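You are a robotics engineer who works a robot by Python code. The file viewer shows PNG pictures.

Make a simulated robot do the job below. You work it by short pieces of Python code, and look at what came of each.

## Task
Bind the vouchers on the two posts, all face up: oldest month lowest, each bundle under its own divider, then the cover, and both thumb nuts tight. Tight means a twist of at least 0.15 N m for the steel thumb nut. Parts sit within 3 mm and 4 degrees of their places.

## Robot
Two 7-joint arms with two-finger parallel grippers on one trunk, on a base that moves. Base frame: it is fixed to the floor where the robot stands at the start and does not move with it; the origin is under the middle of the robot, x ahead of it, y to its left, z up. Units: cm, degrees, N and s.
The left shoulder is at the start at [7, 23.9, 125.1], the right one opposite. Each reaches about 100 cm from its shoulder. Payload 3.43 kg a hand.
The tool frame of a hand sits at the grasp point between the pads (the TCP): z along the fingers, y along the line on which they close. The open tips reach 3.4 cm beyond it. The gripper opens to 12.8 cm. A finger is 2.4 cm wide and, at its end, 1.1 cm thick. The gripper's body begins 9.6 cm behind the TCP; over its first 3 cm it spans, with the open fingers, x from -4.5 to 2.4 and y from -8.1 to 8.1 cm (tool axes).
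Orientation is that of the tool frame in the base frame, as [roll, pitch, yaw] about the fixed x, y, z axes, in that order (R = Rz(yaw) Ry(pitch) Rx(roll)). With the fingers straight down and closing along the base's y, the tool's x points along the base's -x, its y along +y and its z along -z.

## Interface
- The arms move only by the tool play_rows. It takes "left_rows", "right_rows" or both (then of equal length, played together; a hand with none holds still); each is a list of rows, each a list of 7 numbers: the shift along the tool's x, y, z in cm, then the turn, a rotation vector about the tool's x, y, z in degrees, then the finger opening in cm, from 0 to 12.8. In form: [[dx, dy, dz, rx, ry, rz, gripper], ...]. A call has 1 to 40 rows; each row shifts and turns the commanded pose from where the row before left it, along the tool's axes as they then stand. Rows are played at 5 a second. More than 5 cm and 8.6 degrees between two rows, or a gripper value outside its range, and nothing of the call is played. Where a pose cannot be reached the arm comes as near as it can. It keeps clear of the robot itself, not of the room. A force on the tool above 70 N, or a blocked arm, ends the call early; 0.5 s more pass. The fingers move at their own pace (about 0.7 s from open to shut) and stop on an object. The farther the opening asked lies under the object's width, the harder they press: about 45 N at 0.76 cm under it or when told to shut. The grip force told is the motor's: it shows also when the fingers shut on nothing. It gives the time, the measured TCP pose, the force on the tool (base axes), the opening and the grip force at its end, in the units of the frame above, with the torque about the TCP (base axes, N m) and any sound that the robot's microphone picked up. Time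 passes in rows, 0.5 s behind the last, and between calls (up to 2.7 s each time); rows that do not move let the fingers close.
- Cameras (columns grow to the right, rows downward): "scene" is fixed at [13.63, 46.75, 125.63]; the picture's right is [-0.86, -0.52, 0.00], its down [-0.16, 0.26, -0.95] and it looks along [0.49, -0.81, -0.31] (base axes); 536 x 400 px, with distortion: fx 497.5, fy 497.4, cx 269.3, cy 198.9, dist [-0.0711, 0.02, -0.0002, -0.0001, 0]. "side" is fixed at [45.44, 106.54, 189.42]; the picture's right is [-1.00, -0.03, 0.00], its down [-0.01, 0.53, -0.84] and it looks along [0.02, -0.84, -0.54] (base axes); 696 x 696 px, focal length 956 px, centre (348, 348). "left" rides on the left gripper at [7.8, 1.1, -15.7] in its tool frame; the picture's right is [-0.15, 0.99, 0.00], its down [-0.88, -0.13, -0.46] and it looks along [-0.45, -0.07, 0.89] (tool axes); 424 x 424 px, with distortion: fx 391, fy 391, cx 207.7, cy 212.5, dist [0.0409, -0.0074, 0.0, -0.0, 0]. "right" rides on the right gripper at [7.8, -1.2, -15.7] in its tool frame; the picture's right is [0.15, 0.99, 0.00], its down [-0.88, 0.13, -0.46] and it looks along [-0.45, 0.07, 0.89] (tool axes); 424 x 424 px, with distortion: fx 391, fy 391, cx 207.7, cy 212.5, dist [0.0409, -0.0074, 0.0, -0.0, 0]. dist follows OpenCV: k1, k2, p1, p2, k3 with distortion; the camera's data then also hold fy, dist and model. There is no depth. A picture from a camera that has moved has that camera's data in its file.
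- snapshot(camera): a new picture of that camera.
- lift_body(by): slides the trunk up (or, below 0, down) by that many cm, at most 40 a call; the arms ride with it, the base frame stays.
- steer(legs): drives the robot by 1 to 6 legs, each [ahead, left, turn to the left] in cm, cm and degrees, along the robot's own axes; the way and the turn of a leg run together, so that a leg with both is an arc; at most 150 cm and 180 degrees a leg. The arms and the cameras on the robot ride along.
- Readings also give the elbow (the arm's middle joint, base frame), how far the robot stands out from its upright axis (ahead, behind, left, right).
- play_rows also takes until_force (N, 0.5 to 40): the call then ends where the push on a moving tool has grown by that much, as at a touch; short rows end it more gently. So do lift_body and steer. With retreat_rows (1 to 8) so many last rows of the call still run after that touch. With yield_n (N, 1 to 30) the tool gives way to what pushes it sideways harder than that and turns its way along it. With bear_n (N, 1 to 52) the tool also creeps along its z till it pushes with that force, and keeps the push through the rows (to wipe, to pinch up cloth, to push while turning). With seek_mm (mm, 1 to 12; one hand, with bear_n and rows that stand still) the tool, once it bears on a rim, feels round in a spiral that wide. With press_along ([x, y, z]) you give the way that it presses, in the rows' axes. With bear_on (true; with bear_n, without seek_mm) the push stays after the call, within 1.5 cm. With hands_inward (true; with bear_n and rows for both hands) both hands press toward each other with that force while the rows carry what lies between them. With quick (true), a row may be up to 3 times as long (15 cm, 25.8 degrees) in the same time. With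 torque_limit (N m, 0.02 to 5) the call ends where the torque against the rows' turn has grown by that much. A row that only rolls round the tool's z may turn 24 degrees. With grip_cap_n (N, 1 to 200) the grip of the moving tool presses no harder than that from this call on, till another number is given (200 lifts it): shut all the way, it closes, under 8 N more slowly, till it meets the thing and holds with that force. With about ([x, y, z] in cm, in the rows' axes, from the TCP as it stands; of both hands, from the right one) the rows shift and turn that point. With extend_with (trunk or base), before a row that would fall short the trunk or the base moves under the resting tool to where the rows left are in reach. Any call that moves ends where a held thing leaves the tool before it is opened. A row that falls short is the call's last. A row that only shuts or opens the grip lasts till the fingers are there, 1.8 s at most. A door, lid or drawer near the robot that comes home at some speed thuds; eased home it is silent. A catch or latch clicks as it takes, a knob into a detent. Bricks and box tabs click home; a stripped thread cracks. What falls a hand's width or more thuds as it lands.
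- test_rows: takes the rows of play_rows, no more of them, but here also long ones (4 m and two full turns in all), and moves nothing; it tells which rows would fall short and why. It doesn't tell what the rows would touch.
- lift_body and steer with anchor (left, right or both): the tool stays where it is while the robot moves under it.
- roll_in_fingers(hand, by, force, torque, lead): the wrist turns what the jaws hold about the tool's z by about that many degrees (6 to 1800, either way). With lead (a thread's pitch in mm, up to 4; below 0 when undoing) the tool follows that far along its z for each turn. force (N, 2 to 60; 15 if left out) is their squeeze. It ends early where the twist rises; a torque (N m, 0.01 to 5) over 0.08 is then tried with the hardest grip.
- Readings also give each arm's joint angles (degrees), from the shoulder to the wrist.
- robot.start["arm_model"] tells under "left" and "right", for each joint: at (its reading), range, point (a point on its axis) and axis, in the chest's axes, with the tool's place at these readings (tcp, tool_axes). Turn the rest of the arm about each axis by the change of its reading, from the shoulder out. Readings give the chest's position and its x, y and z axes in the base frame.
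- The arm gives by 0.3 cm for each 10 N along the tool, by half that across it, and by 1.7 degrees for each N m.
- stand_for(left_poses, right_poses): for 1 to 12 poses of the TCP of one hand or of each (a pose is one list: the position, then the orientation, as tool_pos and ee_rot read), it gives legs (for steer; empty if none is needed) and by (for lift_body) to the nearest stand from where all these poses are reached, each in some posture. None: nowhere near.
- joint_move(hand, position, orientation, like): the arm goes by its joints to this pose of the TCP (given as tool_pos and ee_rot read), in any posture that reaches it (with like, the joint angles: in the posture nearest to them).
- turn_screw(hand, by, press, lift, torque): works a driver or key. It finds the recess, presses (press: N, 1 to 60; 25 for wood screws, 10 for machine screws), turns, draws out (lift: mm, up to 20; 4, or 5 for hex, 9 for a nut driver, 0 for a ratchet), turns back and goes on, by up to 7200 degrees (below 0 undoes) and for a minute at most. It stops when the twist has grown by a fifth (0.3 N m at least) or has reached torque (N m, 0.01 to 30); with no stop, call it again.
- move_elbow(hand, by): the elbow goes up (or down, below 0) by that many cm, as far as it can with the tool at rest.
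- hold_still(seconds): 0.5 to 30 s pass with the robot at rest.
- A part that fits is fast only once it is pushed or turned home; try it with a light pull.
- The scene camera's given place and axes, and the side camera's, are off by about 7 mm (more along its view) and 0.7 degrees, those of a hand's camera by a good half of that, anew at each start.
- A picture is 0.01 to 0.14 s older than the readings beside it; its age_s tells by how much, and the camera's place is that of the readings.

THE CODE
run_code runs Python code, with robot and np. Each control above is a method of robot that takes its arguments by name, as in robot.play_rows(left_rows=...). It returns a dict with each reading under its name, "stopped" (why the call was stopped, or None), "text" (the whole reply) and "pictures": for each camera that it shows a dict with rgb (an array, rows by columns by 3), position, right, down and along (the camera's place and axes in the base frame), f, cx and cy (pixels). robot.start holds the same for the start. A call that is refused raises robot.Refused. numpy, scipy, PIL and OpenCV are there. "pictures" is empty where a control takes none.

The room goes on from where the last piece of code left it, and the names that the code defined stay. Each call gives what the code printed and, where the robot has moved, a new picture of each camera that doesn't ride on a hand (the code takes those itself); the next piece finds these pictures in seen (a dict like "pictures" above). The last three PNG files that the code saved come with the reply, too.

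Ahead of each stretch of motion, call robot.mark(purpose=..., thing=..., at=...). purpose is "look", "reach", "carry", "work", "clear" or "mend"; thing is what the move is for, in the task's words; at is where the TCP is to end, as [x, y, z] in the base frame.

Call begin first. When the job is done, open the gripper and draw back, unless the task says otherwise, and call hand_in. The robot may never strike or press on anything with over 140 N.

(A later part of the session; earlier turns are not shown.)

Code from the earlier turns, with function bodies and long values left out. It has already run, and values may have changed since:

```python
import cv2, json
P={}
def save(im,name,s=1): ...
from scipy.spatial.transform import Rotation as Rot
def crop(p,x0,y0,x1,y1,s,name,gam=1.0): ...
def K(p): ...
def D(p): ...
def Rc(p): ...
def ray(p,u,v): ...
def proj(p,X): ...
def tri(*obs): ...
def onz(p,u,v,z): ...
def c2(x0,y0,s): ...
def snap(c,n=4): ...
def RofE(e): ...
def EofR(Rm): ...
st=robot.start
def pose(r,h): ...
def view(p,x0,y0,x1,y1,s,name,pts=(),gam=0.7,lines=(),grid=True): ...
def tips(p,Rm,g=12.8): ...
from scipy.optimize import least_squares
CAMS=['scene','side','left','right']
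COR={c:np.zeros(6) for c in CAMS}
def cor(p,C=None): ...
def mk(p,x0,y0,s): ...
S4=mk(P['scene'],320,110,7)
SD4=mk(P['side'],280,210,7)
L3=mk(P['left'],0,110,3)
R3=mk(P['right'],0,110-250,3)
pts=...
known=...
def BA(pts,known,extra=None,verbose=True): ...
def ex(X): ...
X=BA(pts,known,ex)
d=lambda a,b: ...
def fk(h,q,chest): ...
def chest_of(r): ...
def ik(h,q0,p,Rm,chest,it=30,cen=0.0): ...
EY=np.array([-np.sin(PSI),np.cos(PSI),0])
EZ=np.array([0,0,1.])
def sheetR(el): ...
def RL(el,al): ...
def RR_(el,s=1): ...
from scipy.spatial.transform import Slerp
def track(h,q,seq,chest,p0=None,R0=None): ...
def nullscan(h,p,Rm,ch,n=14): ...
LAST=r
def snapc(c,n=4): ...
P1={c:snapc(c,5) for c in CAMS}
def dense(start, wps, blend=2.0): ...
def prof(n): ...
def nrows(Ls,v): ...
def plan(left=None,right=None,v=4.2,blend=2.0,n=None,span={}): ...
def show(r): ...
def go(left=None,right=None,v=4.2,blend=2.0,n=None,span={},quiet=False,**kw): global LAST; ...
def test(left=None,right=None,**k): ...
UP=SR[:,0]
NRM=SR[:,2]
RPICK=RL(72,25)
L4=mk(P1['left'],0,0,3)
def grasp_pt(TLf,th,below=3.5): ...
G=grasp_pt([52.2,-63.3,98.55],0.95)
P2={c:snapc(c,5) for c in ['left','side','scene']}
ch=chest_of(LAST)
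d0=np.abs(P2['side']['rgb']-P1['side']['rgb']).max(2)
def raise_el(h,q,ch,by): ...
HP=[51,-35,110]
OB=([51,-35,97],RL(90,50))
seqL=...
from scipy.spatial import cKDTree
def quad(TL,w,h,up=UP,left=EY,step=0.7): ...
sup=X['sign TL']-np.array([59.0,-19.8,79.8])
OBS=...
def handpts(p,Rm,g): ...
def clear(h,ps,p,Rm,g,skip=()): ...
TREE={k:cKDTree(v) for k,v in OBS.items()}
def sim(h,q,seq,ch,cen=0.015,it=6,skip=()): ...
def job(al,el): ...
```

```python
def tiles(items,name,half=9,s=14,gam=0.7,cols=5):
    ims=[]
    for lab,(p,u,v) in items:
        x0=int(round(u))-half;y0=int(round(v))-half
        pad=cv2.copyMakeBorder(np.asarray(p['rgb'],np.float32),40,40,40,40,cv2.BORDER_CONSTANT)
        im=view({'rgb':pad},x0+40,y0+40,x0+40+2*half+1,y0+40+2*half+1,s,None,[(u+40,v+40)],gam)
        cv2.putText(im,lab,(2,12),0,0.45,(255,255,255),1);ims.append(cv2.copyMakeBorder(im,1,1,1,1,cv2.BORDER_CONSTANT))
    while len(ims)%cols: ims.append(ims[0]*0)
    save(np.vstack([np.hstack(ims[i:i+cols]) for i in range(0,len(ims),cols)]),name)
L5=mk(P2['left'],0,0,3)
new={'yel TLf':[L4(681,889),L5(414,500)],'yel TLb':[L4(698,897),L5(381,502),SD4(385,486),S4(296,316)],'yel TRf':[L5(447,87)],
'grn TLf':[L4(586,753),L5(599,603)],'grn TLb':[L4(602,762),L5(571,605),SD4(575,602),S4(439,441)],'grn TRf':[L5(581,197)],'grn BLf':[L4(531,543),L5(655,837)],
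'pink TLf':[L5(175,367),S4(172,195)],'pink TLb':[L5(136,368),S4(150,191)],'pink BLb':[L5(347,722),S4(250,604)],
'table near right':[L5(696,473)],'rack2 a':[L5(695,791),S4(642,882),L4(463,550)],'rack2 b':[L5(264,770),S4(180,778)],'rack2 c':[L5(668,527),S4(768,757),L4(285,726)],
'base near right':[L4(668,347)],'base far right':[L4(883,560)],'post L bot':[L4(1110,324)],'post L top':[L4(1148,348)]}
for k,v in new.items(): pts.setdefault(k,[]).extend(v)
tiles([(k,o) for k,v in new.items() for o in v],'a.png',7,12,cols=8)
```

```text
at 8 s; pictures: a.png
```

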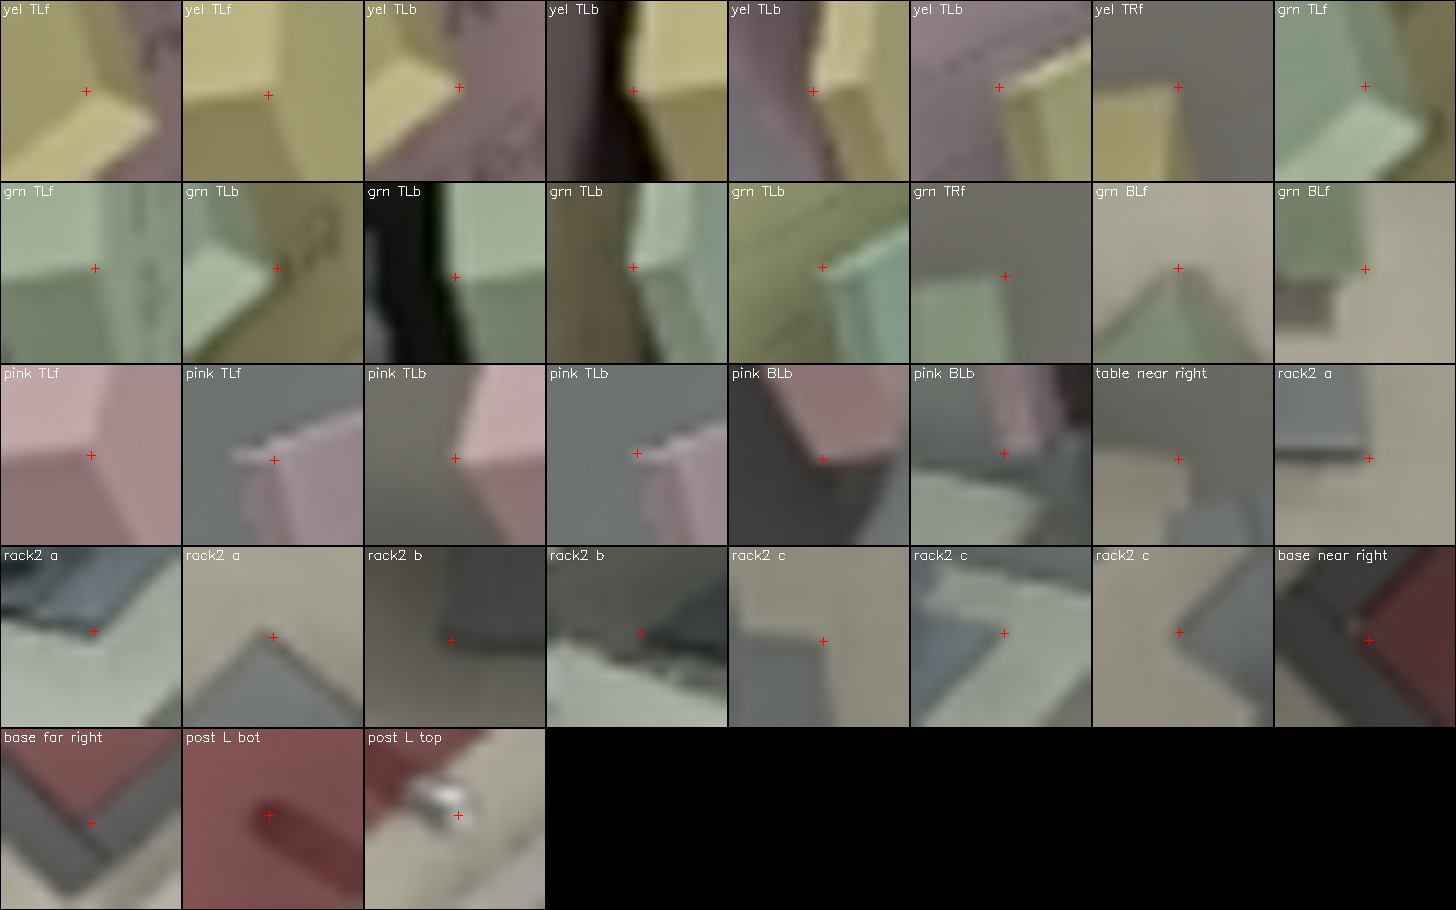

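```python
MOUNT={}
for h,obs in{'left':[(st,P['left']),(LAST,P2['left'])],'right':[(st,P['right'])]}.items():
    for rr,pp in obs:
        p,Rm=pose(rr,h);print(h,Rm.T@(pp['position']-p),(Rm.T@Rc(pp)).T.round(4).tolist())
def mount(s):
    a=np.radians(8.42)*s;e=np.radians(27.05);rt=np.array([-np.sin(a),np.cos(a),0]);al=np.array([-np.sin(e)*np.cos(a),-np.sin(e)*np.sin(a),np.cos(e)])
    return np.array([7.76,1.15*s,-15.72]),np.array([rt,np.cross(al,rt),al]).T
MOUNT={'left':mount(1),'right':mount(-1)};print(MOUNT['left'][1].T.round(4).tolist())
def toolof(p):
    m,Rm=MOUNT[p['cam']];u_,s_,v_=np.linalg.svd(Rc(p));Rt=u_@v_@Rm.T;return p['position']-Rt@m,Rt
def tk(o,x): p,Rm=toolof(o[0]);return (p+Rm@np.array(x),o)
known=known[:9]+[tk(L3(980,114),[1.2,6.4,3.4]),tk(L3(979,241),[-1.2,6.4,3.4]),tk(L3(257,210),[1.2,-6.4,3.4]),tk(L3(293,329),[-1.2,-6.4,3.4]),
tk(R3(1009,934),[1.2,6.4,3.4]),tk(R3(969,1059),[-1.2,6.4,3.4]),tk(R3(250,823),[1.2,-6.4,3.4]),tk(R3(251,955),[-1.2,-6.4,3.4]),
tk(L5(528,507),[1.2,-1.395,3.4]),tk(L5(692,486),[1.2,1.395,3.4]),tk(L5(555,622),[-1.2,-1.395,3.4])]
NU={}
def cor(p,C=None,nu=None):
    d=(C or COR)[p['cam']]+(0 if nu is None else nu); R0=Rc(p); u_,s_,v_=np.linalg.svd(R0);R0=u_@v_
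    Rn=R0@Rot.from_rotvec(np.radians(d[3:])).as_matrix()
    q=dict(p);q['position']=p['position']+R0@d[:3];q['right'],q['down'],q['along']=Rn.T;return q
def BA(pts,known,extra=None,verbose=lambda k:True):
    names=[k for k in pts if len(pts[k])>1]
    X0=np.array([tri(*[(cor(o[0]),o[1],o[2]) for o in pts[k]])[0] for k in names])
    sig={'scene':[.5,.5,.9,.6,.6,.6],'side':[.5,.5,.9,.6,.6,.6],'left':[.3,.3,.5,.35,.35,.35],'right':[.3,.3,.5,.35,.35,.35]}
    groups={}
    for i,k in enumerate(names):
        for o in pts[k]: groups.setdefault(id(o[0]),[o[0],[],[]]); g=groups[id(o[0])]; g[1].append(i); g[2].append(o[1:])
    hp=[k for k,g in groups.items() if g[0]['cam'] in('left','right')];n0=24+6*len(hp)
    def f(x):
        C={c:x[6*i:6*i+6] for i,c in enumerate(CAMS)};X=x[n0:].reshape(-1,3);r=[];nu=dict(zip(hp,x[24:n0].reshape(-1,6)))
        for k,(p,ii,uv) in groups.items(): r.append(((proj(cor(p,C,nu.get(k)),X[ii])-np.array(uv))/0.4).ravel())
        for Xk,o in known: r.append((proj(cor(o[0],C),Xk)[0]-o[1:])/0.8)
        for c in CAMS: r.append(C[c]/sig[c])
        for v in nu.values(): r.append(v/np.array([.07,.07,.07,.08,.08,.08]))
        if extra: r.append(extra(dict(zip(names,X))))
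        return np.concatenate(r)
    s=least_squares(f,np.concatenate([COR[c] for c in CAMS]+[np.zeros(n0-24),X0.ravel()]),loss='soft_l1',f_scale=1.5,max_nfev=25)
    for i,c in enumerate(CAMS): COR[c]=s.x[6*i:6*i+6]
    NU.update(zip(hp,s.x[24:n0].reshape(-1,6)));print(s.x[24:n0].reshape(-1,6))
    X=dict(zip(names,s.x[n0:].reshape(-1,3)))
    sd=np.sqrt(np.diag(np.linalg.inv(s.jac.T@s.jac)))
    for i,c in enumerate(CAMS): print(c,COR[c],sd[6*i:6*i+6])
    for i,k in enumerate(names):
        if verbose(k): print(k,X[k],sd[n0+3*i:n0+3+3*i],[round(float(np.linalg.norm(proj(cor(o[0],None,NU.get(id(o[0]))),X[k])[0]-o[1:])),1) for o in pts[k]])
    return X
X=BA(pts,known,ex)
```

```text
left [  7.82   1.23 -15.72] [[-0.1444, 0.9896, -0.0007], [-0.8799, -0.1288, -0.4573], [-0.4526, -0.0654, 0.8893]]
left [  7.66   1.18 -15.77] [[-0.1485, 0.9889, -0.0021], [-0.8798, -0.1331, -0.4564], [-0.4515, -0.0659, 0.8898]]
right [  7.6   -1.31 -15.77] [[0.1461, 0.9892, -0.0019], [-0.8809, 0.1292, -0.4552], [-0.4502, 0.0682, 0.8903]]
[[-0.1464, 0.9892, 0.0], [-0.881, -0.1304, -0.4548], [-0.4499, -0.0666, 0.8906]]
[[-0.11  0.02 -0.02  0.   -0.05 -0.03]
 [ 0.04 -0.03 -0.04  0.02  0.01 -0.01]
 [ 0.03 -0.01  0.02  0.01  0.01 -0.  ]
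 [-0.01 -0.01 -0.03 -0.04 -0.01  0.01]]
scene [ 0.75  0.58 -0.58 -0.2   0.12 -0.2 ] [0.15 0.16 0.19 0.11 0.09 0.1 ]
side [-0.04 -0.13 -0.48  0.03 -0.09  0.16] [0.22 0.2  0.34 0.07 0.08 0.12]
left [ 0.21 -0.41 -0.62 -0.47 -0.33 -0.42] [0.05 0.05 0.06 0.11 0.11 0.1 ]
right [ 0.04  0.23  0.35  0.01 -0.2  -0.36] [0.07 0.07 0.06 0.17 0.17 0.11]
jan TL [ 66.86   2.74 105.73] [0.1  0.13 0.11] [0.6, 0.8]
jan hL [ 66.14  -3.74 104.67] [0.07 0.08 0.08] [0.4, 0.2, 0.2]
jan hR [ 65.82 -11.71 104.62] [0.07 0.08 0.1 ] [0.5, 0.5, 0.1]
jan BL [62.24  3.03 91.57] [0.1  0.13 0.12] [0.2, 0.2]
jan TR [ 65.82 -18.1  106.1 ] [0.09 0.1  0.14] [1.3, 1.9, 0.3]
mar TL [ 61.35   2.96 102.09] [0.07 0.08 0.09] [0.8, 0.3, 0.5]
mar TR [ 60.44 -18.   102.16] [0.06 0.09 0.11] [0.5, 0.5, 0.0]
mar hL [ 60.64  -3.49 101.08] [0.07 0.07 0.08] [0.1, 0.2, 0.0]
mar hR [ 60.32 -11.52 101.06] [0.06 0.08 0.09] [0.4, 0.4, 0.1]
mar BL [56.77  3.16 87.82] [0.1  0.14 0.15] [0.5, 0.7]
cov TL [55.96  3.54 99.2 ] [0.07 0.08 0.09] [0.2, 0.4, 0.1]
cov TR [ 55.05 -18.25  99.27] [0.06 0.08 0.1 ] [0.8, 0.7, 0.7]
cov BL [51.06  3.73 84.17] [0.11 0.14 0.16] [0.2, 0.3]
cov hL [55.03 -3.28 97.9 ] [0.07 0.07 0.09] [0.5, 0.4, 0.2]
cov hR [ 54.68 -11.31  97.92] [0.06 0.08 0.09] [0.5, 0.2, 0.1]
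feb TL [50.33  3.34 94.75] [0.09 0.13 0.12] [0.1, 0.1]
feb TR [ 49.48 -17.76  94.83] [0.08 0.17 0.13] [0.0, 0.0]
feb BL [45.78  3.54 80.44] [0.11 0.15 0.18] [0.0, 0.0]
feb BR [ 44.87 -17.54  80.65] [0.08 0.09 0.13] [0.1, 0.2, 0.2]
nut1 [71.33 -3.05 80.88] [0.13 0.15 0.16] [0.2, 0.2]
nut2 [ 51.79 -24.31  80.65] [0.08 0.09 0.18] [0.0, 0.0]
table far left [79.85  3.39 79.46] [0.15 0.14 0.14] [0.1, 0.1]
rack a [65.79 -0.25 79.6 ] [0.12 0.12 0.13] [0.2, 0.2]
rack b [42.7   0.56 79.57] [0.1  0.11 0.14] [0.2, 0.2]
rack c [ 42.08 -14.42  79.58] [0.08 0.09 0.12] [0.3, 0.2, 0.1]
base near left [ 41.45 -29.52  80.04] [0.08 0.09 0.12] [0.3, 0.4, 0.0]
base near right [ 40.79 -51.31  80.02] [0.08 0.1  0.13] [0.2, 0.4, 0.7]
base far right [ 56.29 -51.83  80.02] [0.09 0.11 0.13] [1.1, 0.2, 0.4]
base far left [ 57.05 -30.16  80.03] [0.09 0.1  0.13] [0.5, 0.4]
post L top [ 55.23 -36.94  84.6 ] [0.08 0.09 0.13] [0.0, 0.4, 0.3]
post R top [ 54.88 -44.86  84.68] [0.09 0.11 0.15] [0.1, 0.1]
post L bot [ 55.22 -36.94  80.03] [0.08 0.09 0.12] [0.1, 0.1, 0.1]
post R bot [ 54.94 -44.98  80.03] [0.09 0.11 0.13] [0.1, 0.1]
sign TL [ 73.99 -20.5  106.31] [0.1 0.1 0.1] [0.2, 0.5, 0.3]
yel TLf [ 52.39 -63.49  98.5 ] [0.07 0.12 0.11] [0.1, 0.2, 0.5, 0.3]
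yel TRf [ 51.49 -83.93  98.88] [0.09 0.35 0.18] [0.1, 0.3, 0.1]
grn TLf [ 46.89 -63.11  94.99] [0.06 0.11 0.11] [0.2, 0.2, 0.1, 0.1]
grn TRf [ 46.02 -83.77  95.26] [0.09 0.29 0.17] [0.0, 0.2, 0.1]
grn BRf [ 41.59 -84.42  80.86] [0.13 0.58 0.3 ] [0.5, 0.4]
grn BLf [ 42.39 -62.8   81.07] [0.07 0.13 0.16] [0.1, 0.6, 0.9, 0.7]
table near right [ 37.4  -85.16  79.46] [0.1  0.22 0.15] [0.3, 0.2, 0.3]
wood corner [80.27  6.16 72.11] [0.16 0.16 0.18] [0.3, 0.3]
yel TLb [ 53.21 -63.37  98.48] [0.07 0.12 0.11] [0.2, 0.3, 0.0, 0.6]
grn TLb [ 47.71 -63.04  94.94] [0.06 0.11 0.12] [0.3, 0.2, 0.2, 0.5]
pink TLf [ 57.87 -63.57 102.23] [0.09 0.21 0.16] [0.1, 0.2]
pink TLb [ 58.65 -63.33 102.32] [0.09 0.21 0.16] [0.0, 0.0]
pink BLb [ 54.13 -63.28  88.16] [0.08 0.14 0.17] [0.0, 0.1]
rack2 a [ 40.14 -65.78  79.79] [0.08 0.14 0.17] [0.4, 0.1, 0.7]
rack2 b [ 57.47 -66.34  80.02] [0.09 0.16 0.2 ] [0.1, 0.4]
rack2 c [ 39.52 -80.78  79.78] [0.09 0.21 0.2 ] [0.2, 0.1, 0.2]
at 8 s; pictures: none, as the robot has not moved
```

```python
RPICK=RL(72,45);ZP=RPICK[:,2]
def grasp_pt(TLm,below=1.5,depth=4.5): return np.array(TLm)-UP*below+ZP*(depth-3.4)
G=grasp_pt([52.8,-63.45,98.45])+NRM*0.03;print(G)
robot.mark(purpose="reach",thing="January bundle",at=G.round(1).tolist())
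r=go(left=[(G-ZP*8,RPICK,2.4),(G,RPICK,2.4)],v=2.2,blend=1.0)
P3={c:snapc(c,4) for c in ['left']}
view(P3['left'],0,0,424,424,2,'a.png',proj(cor(P3['left']),np.array([X[k] for k in X if k[:3] in('yel','grn','pin')])))
```

```text
[ 52.04 -64.2   96.29]
t 11.3 stopped: None {"left joints allow a turn about the tool's z of": [160.0, -190.0]}
  left [ 52.07 -64.19  96.45] dp [0.03 0.01 0.16] dr [ 0.07 -0.04  0.18] F [0.6, 0.1, 1.1] T [-0.02, 0.0, 0.01] gap 2.48 0.1 
     q [73.6, 7.4, -75.2, 52.7, -84.4, 48.2, -11.8] el [50.49, -14.66, 113.48]
  right [  0.11 -55.72 122.12] dp [-0.21  0.01  0.07] dr [ 0.01 -0.14  0.1 ] F [0.0, 0.4, 0.2] T [0.01, -0.01, 0.0] gap 12.79 0.2 
     q [-4.1, 118.3, 26.6, 132.1, -55.0, 85.8, -131.4] el [-33.68, -57.82, 146.37]
  chest [-3.39, -4.11, 125.09] [-3.41, -3.76, -39.8]
at 11 s; pictures: scene, side, a.png
```

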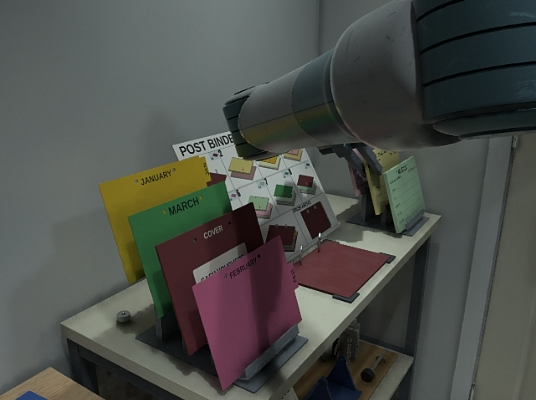

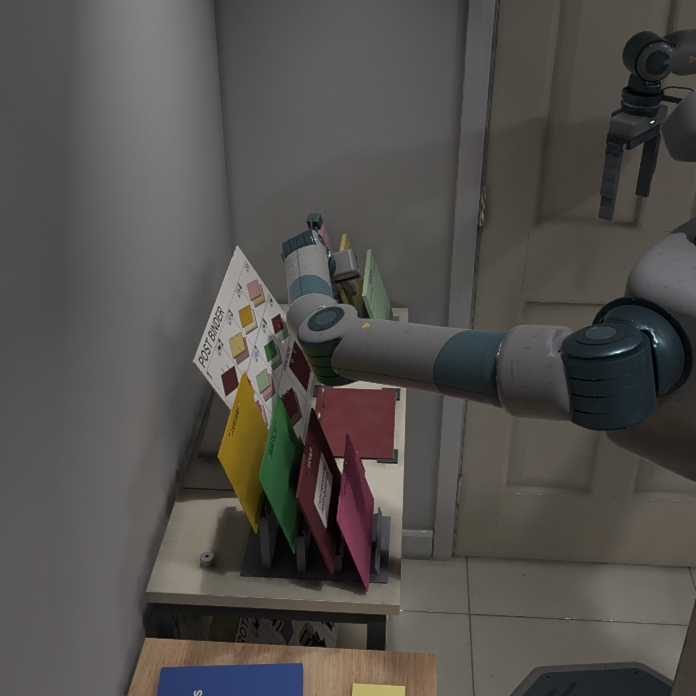

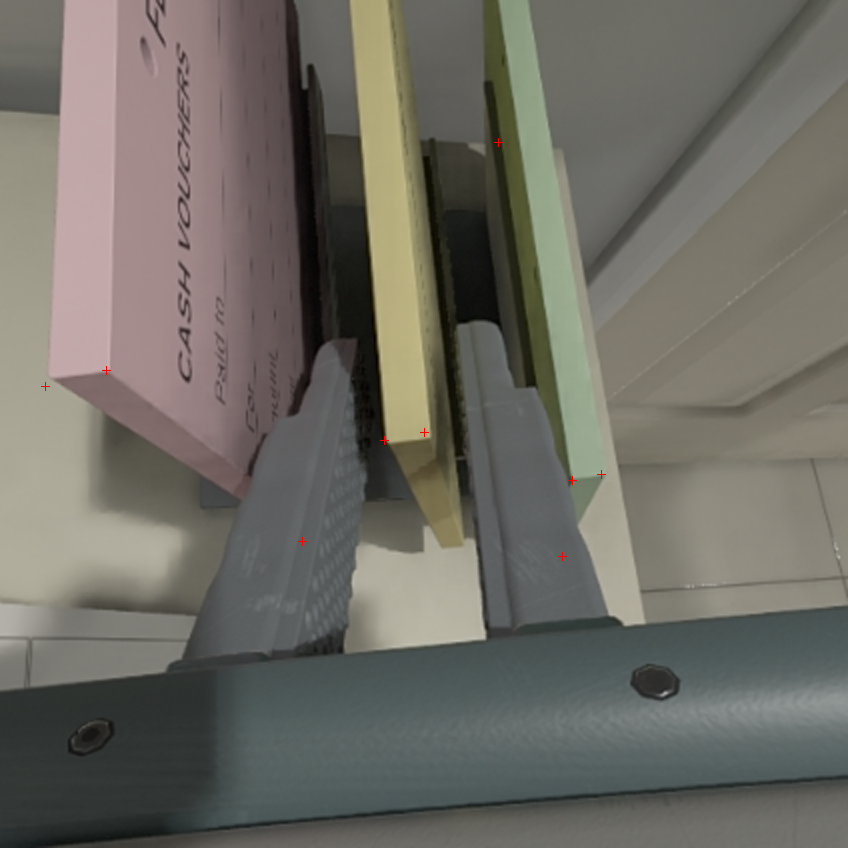

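```python
HP=np.array([47,-37,110.]);EL=25;SH=sheetR(EL);RLH=RL(EL,45);RRH=RR_(EL)
edge=HP-SH[:,0]*(14.8-2.28)-EY*(10.5-0.78);RG=edge-SH[:,0]*0.4;RPRE=RG-SH[:,0]*5.5
ch=chest_of(LAST)
qg,e,ps=ik('right',[20,30,-55,115,-40,-25,-20],RPRE,RRH,ch,60);print(qg,e,ps[3])
q0=np.array(LAST['right_joint angles'])
wp=[]
for t in np.linspace(0,1,9)[1:]:
    p,Rm,ps,_=fk('right',q0+(qg-q0)*t,ch);print(round(t,2),p,ps[3],ps[5]);wp.append((p,Rm,12.8+(3.4-12.8)*t))
wp[-1]=(RPRE,RRH,3.4)
q=sim('right',q0,[('w',p,Rm) for p,Rm,g in wp],ch)
cyc=[('g',RG,RRH),('hover',[41,-40.5,87],RR_(0)),('place',[41,-40.5,82],RR_(-4)),('out',[36,-40.3,82],RR_(-4)),('pre',RPRE,RRH)]
sim('right',q,cyc*2,ch)
test(right=wp);
```

```text
[ -7.83  12.4  -10.05 121.53 -63.15  20.15  -6.85] 3.26253247434716e-06 [-20.98 -31.57  83.12]
0.12 [  2.77 -55.59 117.71] [-36.63 -60.67 137.18] [ -2.94 -60.67 140.04]
0.25 [  6.02 -55.34 113.79] [-38.28 -61.56 127.21] [ -5.01 -64.33 132.62]
0.38 [  9.59 -54.72 110.48] [-38.55 -60.5  117.11] [ -5.95 -66.   124.21]
0.5 [ 13.37 -53.79 107.71] [-37.42 -57.54 107.46] [ -5.56 -65.52 115.52]
0.62 [ 17.3  -52.51 105.42] [-34.95 -52.85  98.8 ] [ -3.8  -62.91 107.29]
0.75 [ 21.38 -50.83 103.64] [-31.25 -46.7   91.61] [ -0.72 -58.38 100.26]
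0.88 [ 25.61 -48.68 102.5 ] [-26.51 -39.47  86.28] [  3.5  -52.32  95.08]
1.0 [ 29.94 -46.07 102.22] [-20.98 -31.57  83.12] [  8.57 -45.25  92.24]
right w [  -3.  106.   20.  131.  -56.   77. -117.] err 0.00 j6min 76 elbow [-37. -60. 138.] clear 51.9 grn/body
right w [  -2.   92.   14.  129.  -57.   69. -101.] err 0.00 j6min 68 elbow [-38. -62. 128.] clear 48.3 grn/body
right w [ -7.  79.  13. 128. -57.  60. -85.] err 0.00 j6min 60 elbow [-39. -61. 118.] clear 44.3 grn/body
right w [ -8.  71.   5. 127. -54.  47. -74.] err 0.00 j6min 47 elbow [-38. -59. 111.] clear 39.9 grn/body
right w [ -6.  61.  -3. 125. -49.  36. -63.] err 0.00 j6min 35 elbow [-37. -56. 104.] clear 35.6 grn/body
right w [ -5.  50. -11. 124. -43.  26. -54.] err 0.00 j6min 25 elbow [-34. -52.  97.] clear 30.8 grn/body
right w [ -5.  37. -16. 123. -36.  18. -46.] err 0.00 j6min 17 elbow [-29. -46.  90.] clear 26.7 grn/body
right w [ -5.  22. -19. 122. -28.  11. -39.] err 0.00 j6min 11 elbow [-24. -38.  85.] clear 24.7 grn/body
right g [  3.  21. -24. 119. -28.   5. -38.] err 0.00 j6min 4 elbow [-18. -41.  85.] clear 21.5 grn/body
right hover [  8.  22. -43. 108. -28. -12. -41.] err 0.00 j6min 0 elbow [-16. -43.  85.] clear 21.5 grn/body
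right place [  8.  21. -44. 103. -29. -10. -41.] err 0.00 j6min 10 elbow [-16. -42.  85.] clear 21.4 grn/arm
right out [  1.  25. -41. 108. -30.  -9. -40.] err 0.00 j6min 9 elbow [-21. -41.  85.] clear 21.6 grn/arm
right pre [ -5.  22. -19. 122. -28.  11. -39.] err 0.00 j6min 0 elbow [-24. -38.  85.] clear 24.5 grn/body
right g [  3.  21. -24. 119. -29.   5. -38.] err 0.00 j6min 5 elbow [-18. -41.  85.] clear 21.5 grn/body
right hover [  8.  22. -44. 108. -29. -12. -40.] err 0.00 j6min 0 elbow [-16. -43.  85.] clear 21.5 grn/body
right place [  8.  21. -44. 103. -29. -10. -40.] err 0.00 j6min 10 elbow [-16. -42.  85.] clear 21.4 grn/arm
right out [  1.  25. -41. 108. -30.  -9. -40.] err 0.00 j6min 9 elbow [-21. -41.  86.] clear 21.6 grn/arm
right pre [ -5.  22. -19. 122. -29.  11. -38.] err 0.00 j6min 0 elbow [-24. -38.  85.] clear 24.5 grn/body
35 rows every row is in reach
at 11 s; pictures: scene, side
```

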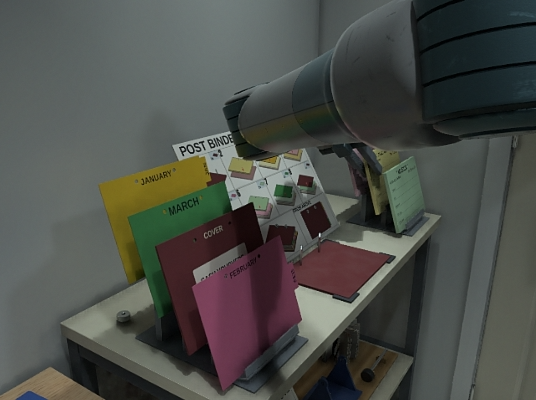

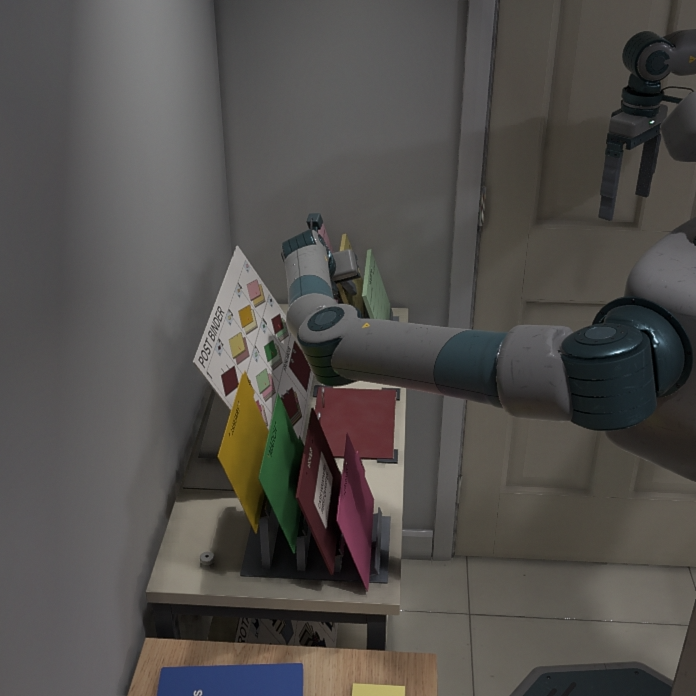

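```python
HP=np.array([47,-38,110.]);EL=35;SH=sheetR(EL);RLH=RL(EL,45);RRH=RR_(EL)
edge=HP-SH[:,0]*(14.8-2.28)-EY*(10.5-0.78);RG=edge-SH[:,0]*0.4;RPRE=RG-SH[:,0]*5.5;print(RG,RPRE)
qg,e,ps=ik('right',[-5,22,-19,122,-28,20,-39],RPRE,RRH,ch,60);print(qg,e,ps[3])
wp=[(*fk('right',q0+(qg-q0)*t,ch)[:2],12.8+(3.0-12.8)*t) for t in np.linspace(0,1,9)[1:]];wp[-1]=(RPRE,RRH,3.0)
SHEET_L=(quad(G+UP*2.28+EY*0.78,22,15)-G)@RPICK
def check(left=None,right=None,carry={},skip=(),**k):
    rows,path=plan(left,right,**k);ch=chest_of(LAST);geo={}
    for h,(pp,rr,gg) in path.items():
        q=LAST[h+'_joint angles'];best={};me=0;j6=[]
        for i in range(len(pp)):
            q,e,ps=ik(h,q,pp[i],rr[i],ch,6,0.015);me=max(me,e);j6.append(q[5])
            res=clear(h,ps,pp[i],rr[i],gg[i],skip)
            for kk,t in TREE.items():
                if kk in skip: continue
                res[kk+'/finger']=t.query(handpts(pp[i],rr[i],gg[i])[:40])[0].min()
                if h in carry: res[kk+'/sheet']=t.query(pp[i]+carry[h]@rr[i].T)[0].min()
            for kk,v in res.items():
                if v<best.get(kk,(99,))[0]: best[kk]=(round(float(v),1),i)
        print(h,len(pp)-1,'rows q',q.round(0),'err %.3f'%me,'j6',int(min(j6)),int(max(j6)),'elbow',ps[3].round(0),sorted([(v,k) for k,v in best.items()])[:5])
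    if len(path)==2:
        ds=[]
        for i in range(len(pp)):
            A=[]
            for h,(pp,rr,gg) in path.items():
                a=np.vstack([handpts(pp[i],rr[i],gg[i]),pp[i]+rr[i]@[9.5,0,-15]])
                if h in carry: a=np.vstack([a,pp[i]+carry[h]@rr[i].T])
                A.append(a)
            ds.append(cKDTree(A[0]).query(A[1])[0].min())
        print('between hands',np.round(ds,1))
    print(robot.test_rows(**rows)['text'])
wl=[(G+UP*2.5+NRM*0.4,RPICK,0),(G+UP*13+EY*9+NRM*0.9,RPICK,0),(HP+[1,-5,1],RL(40,45),0),(HP,RLH,0)]
check(wl,wp,carry={'left':SHEET_L},skip=('yel',),blend={'left':1.2,'right':3},v=4.6)
r=go(left=[(G,RPICK,0)],n=2)
```

```text
[ 36.05 -47.31 102.59] [ 31.55 -47.13  99.43]
[ -4.49  10.63 -12.58 107.7  -26.7   31.54 -44.85] 3.645805043438644e-07 [-18.21 -32.01  82.77]
left 31 rows q [ 66.  43. -63.  99. -58.  54.  12.] err 0.000 j6 48 56 elbow [ 58.  11. 113.] [((0.6, 0), 'pink/finger'), ((2.3, 0), 'grn/finger'), ((3.0, 16), 'grn/sheet'), ((3.7, 0), 'pink/sheet'), ((4.4, 0), 'pink/body')]
right 31 rows q [ -1.  20. -23. 108.   1.  29. -69.] err 0.000 j6 28 85 elbow [-21. -38.  84.] [((18.7, 31), 'grn/finger'), ((20.4, 31), 'grn/body'), ((25.1, 31), 'pink/finger'), ((25.2, 31), 'grn/arm'), ((28.8, 31), 'pink/body')]
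between hands [43.  42.7 42.  40.9 39.8 38.8 37.9 37.  36.3 35.7 35.3 35.  34.8 34.5
 34.  33.5 31.1 28.7 26.3 23.9 21.4 18.9 16.5 14.1 11.7  9.5  7.4  5.5
  4.   3.5  3.4  3.5]
every row is in reach
t 12.1 stopped: None {'left_mean force': [-1.05, 0.11, 0.62], 'right_mean force': [0.05, 0.21, -0.13], "left joints allow a turn about the tool's z of": [160.0, -190.0]}
  left [ 51.87 -64.26  96.4 ] dp [-0.17 -0.06  0.11] dr [ 0.13  0.13 -0.05] F [-1.2, 1.0, 0.7] T [-0.01, -0.02, -0.01] gap 0.9 44.5 
     q [73.6, 7.3, -75.2, 52.5, -84.2, 48.3, -11.9] el [50.46, -14.11, 113.87]
  right [  0.06 -55.71 122.12] dp [-0.26  0.02  0.07] dr [ 0.01 -0.14  0.1 ] F [-0.2, 0.6, 0.2] T [-0.02, -0.03, 0.02] gap 12.79 0.1 
     q [-4.1, 118.3, 26.6, 132.1, -55.1, 85.7, -131.5] el [-33.68, -57.82, 146.37]
  chest [-3.46, -4.05, 124.93] [-3.41, -3.75, -39.8]
at 12 s; pictures: scene, side
```

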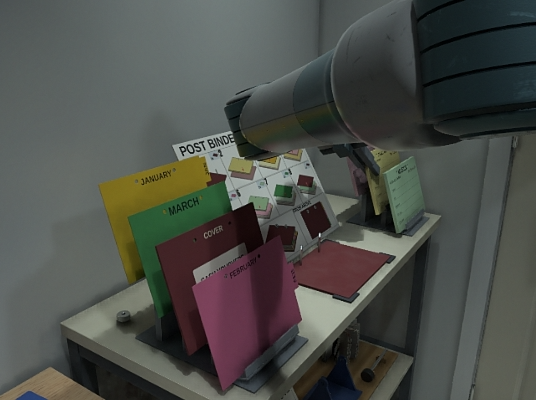

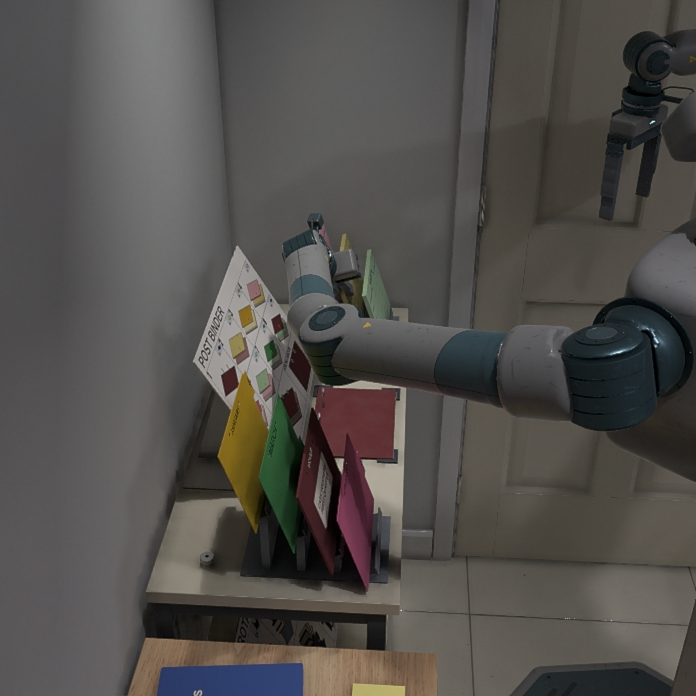

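```python
P3b=snapc('left',3)
wp[-1]=(RPRE-SH[:,0]*1.5,RRH,3.0)
robot.mark(purpose="carry",thing="January bundle",at=HP.tolist())
r=go(wl,wp,blend={'left':1.2,'right':3},v=4.6)
P4={c:snapc(c,4) for c in CAMS}
def both(Pn,name='a.png',s=2,gam=0.7): save(np.hstack([view(Pn[c],0,0,424,424,s,None,gam=gam) for c in['left','right']]),name)
both(P4)
```

```text
t 19.5 stopped: None {"left joints allow a turn about the tool's z of": [190.0, -230.0], "right joints allow a turn about the tool's z of": [300.0, -150.0]}
  left [ 46.74 -37.96 109.98] dp [-0.26  0.04 -0.02] dr [ 0.01 -0.29  0.18] F [0.6, -0.6, -1.6] T [0.2, -0.1, -0.05] gap 0.89 44.4 
     q [66.5, 43.5, -63.2, 101.0, -58.5, 53.5, 12.5] el [58.44, 11.43, 113.27]
  right [ 30.38 -46.85  98.74] dp [0.06 0.24 0.17] dr [-0.31 -0.19 -0.1 ] F [0.3, 0.1, -0.3] T [0.04, 0.02, 0.04] gap 3.01 0.2 
     q [-3.6, 20.0, -21.8, 108.4, -1.5, 30.3, -67.4] el [-21.99, -37.11, 84.29]
  chest [-3.35, -3.84, 125.08] [-3.41, -3.76, -39.8]
at 19 s; pictures: scene, side, a.png
```

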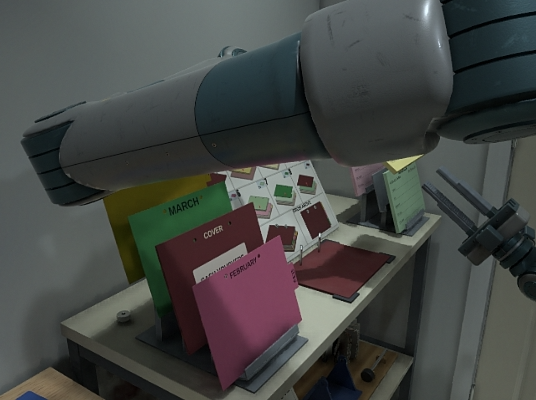

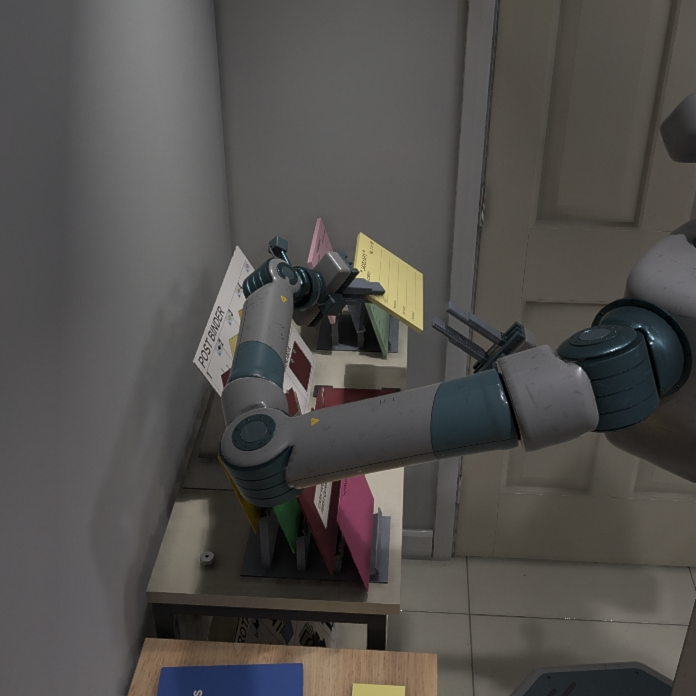

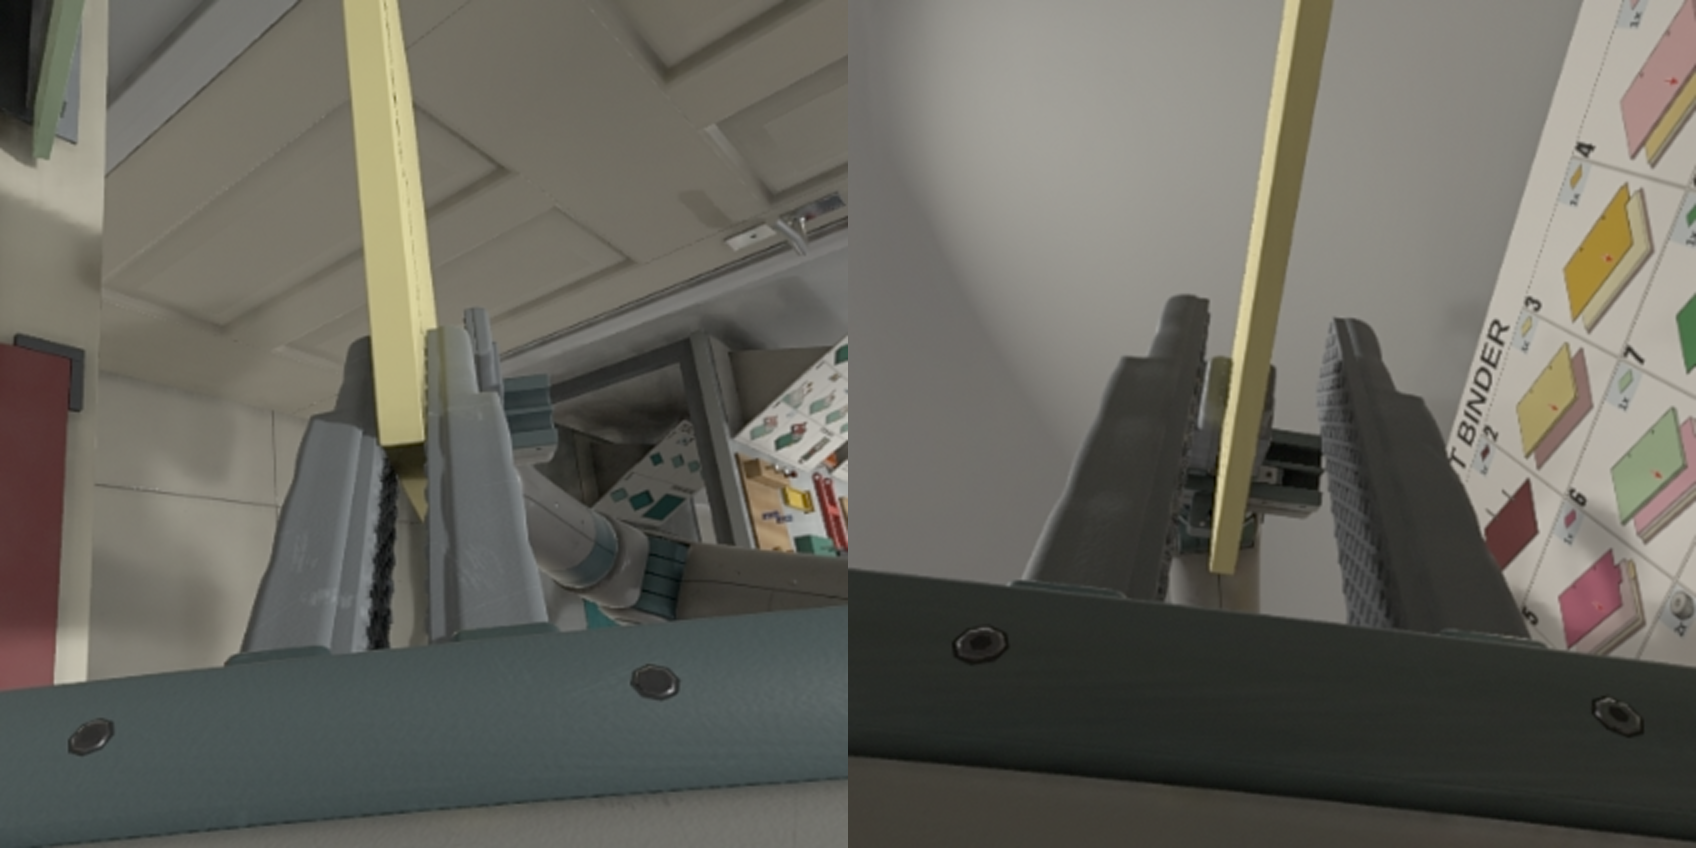

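```python
# sheet pose: origin at the middle of the bottom edge (mid-plane); axes up,left,normal
def corners(T,w=21,h=14.8,t=0.85):
    p,Rm=T;return {a+b+c:p+Rm@[u,v,n] for a,u in(('B',0),('T',h)) for b,v in(('L',w/2),('R',-w/2)) for c,n in(('f',t/2),('b',-t/2))}
def wire(p,T,**k):
    C=corners(T,**k);E=[(a+c,b+c) for c in'fb' for a,b in(('BL','BR'),('BR','TR'),('TR','TL'),('TL','BL'))]
    return [proj(cor(p),np.linspace(C[a],C[b],12)) for a,b in E]
T0=(edge,SH)
view(P4['side'],330,215,460,345,8,'a.png',lines=wire(P4['side'],T0))
pr,Rr=toolof(P4['right'])
view(P4['right'],140,0,290,310,4,'b.png',proj(cor(P4['right']),tips(pr,Rr,3.0)),lines=wire(P4['right'],T0))
```

```text
at 19 s; pictures: a.png, b.png
```

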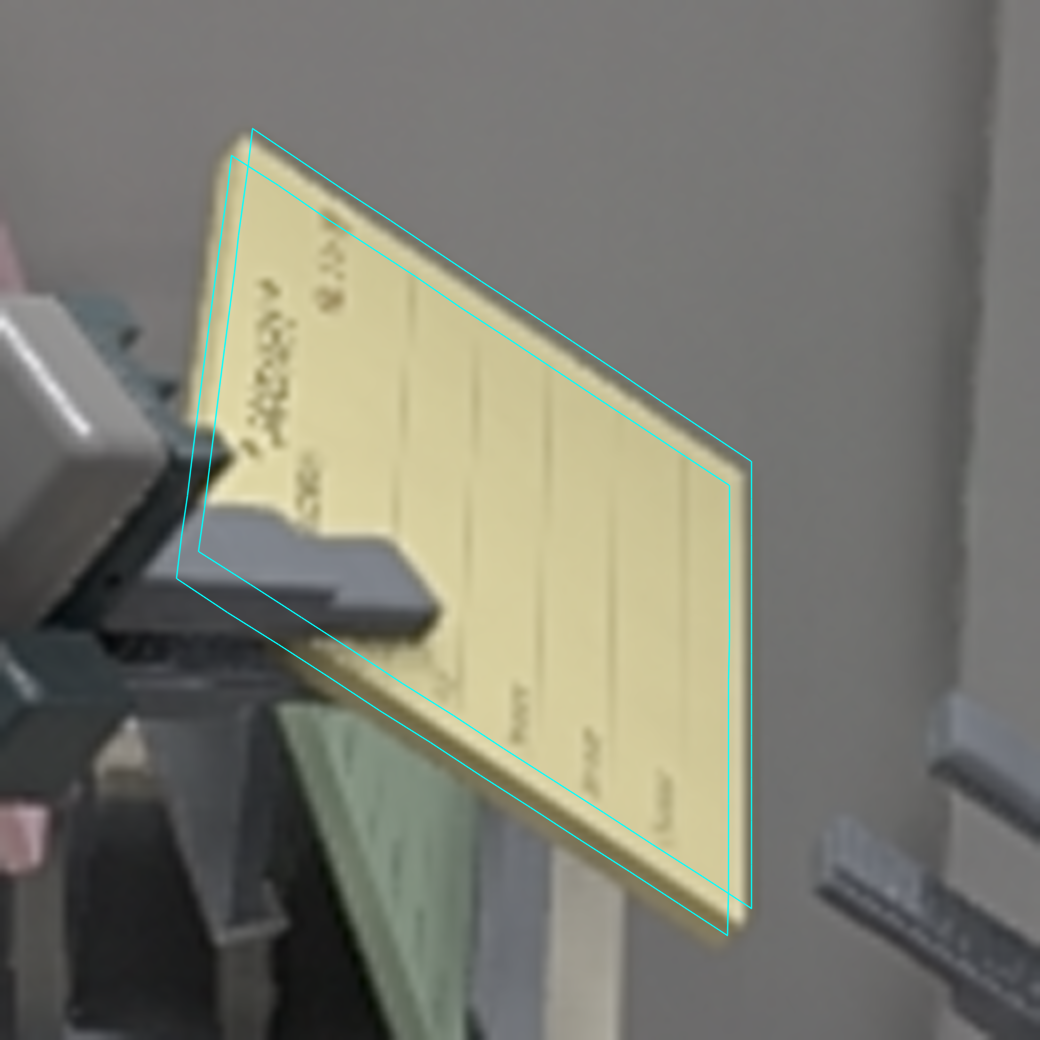

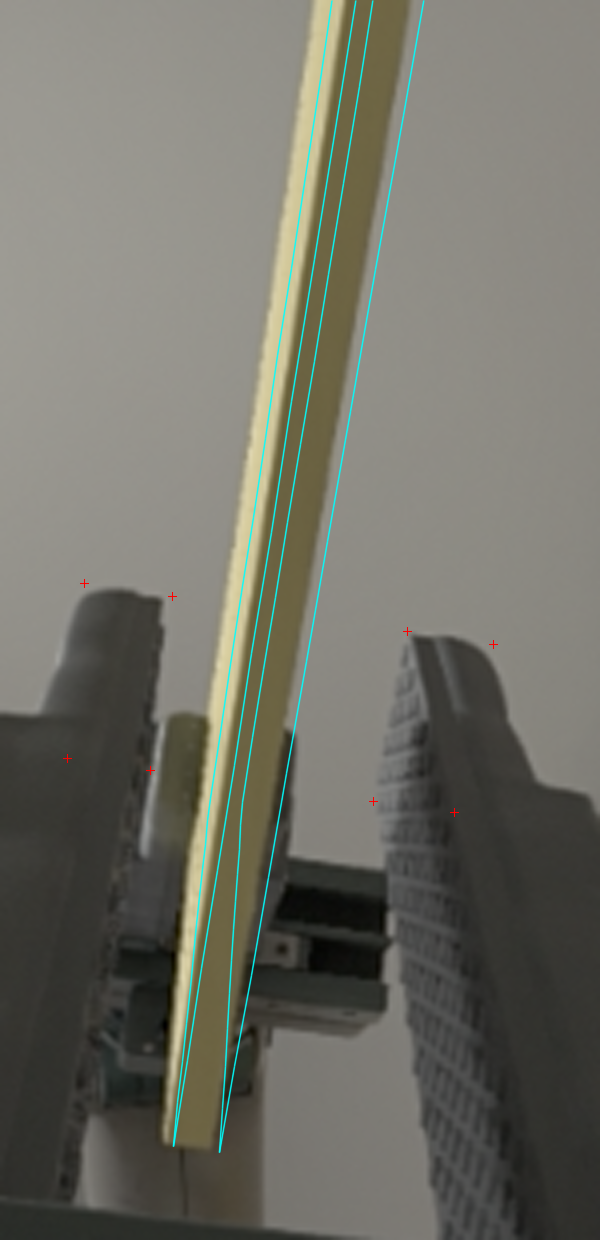

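```python
RG1=RG+SH[:,2]*0.08
robot.mark(purpose="reach",thing="January bundle",at=RG1.round(1).tolist())
r=go(right=[(RG1,RRH,2.4)],v=2.2)
P5=snapc('right',3)
pr,Rr=toolof(P5)
view(P5,130,0,300,310,4,'b.png',proj(cor(P5),tips(pr,Rr,2.4)),lines=wire(P5,(pr+Rr[:,2]*0.4,Rr@RRH.T@SH)))
```

```text
t 21.2 stopped: None {"right joints allow a turn about the tool's z of": [300.0, -150.0]}
  left [ 46.72 -37.98 110.01] dp [-0.28  0.02  0.01] dr [ 0.01 -0.29  0.18] F [0.5, -0.6, -3.2] T [0.2, -0.07, -0.01] gap 0.89 45.2 
     q [66.5, 43.5, -63.2, 101.0, -58.5, 53.5, 12.5] el [58.44, 11.43, 113.27]
  right [ 35.77 -47.24 102.77] dp [-0.24  0.06  0.12] dr [ 0.2  -0.11 -0.1 ] F [-0.3, 0.0, -0.4] T [0.02, 0.01, 0.01] gap 2.32 0.1 
     q [3.8, 16.9, -23.9, 108.6, -2.3, 22.1, -66.2] el [-16.08, -38.81, 84.18]
  chest [-3.32, -3.85, 125.08] [-3.41, -3.76, -39.8]
at 21 s; pictures: scene, side, b.png
```

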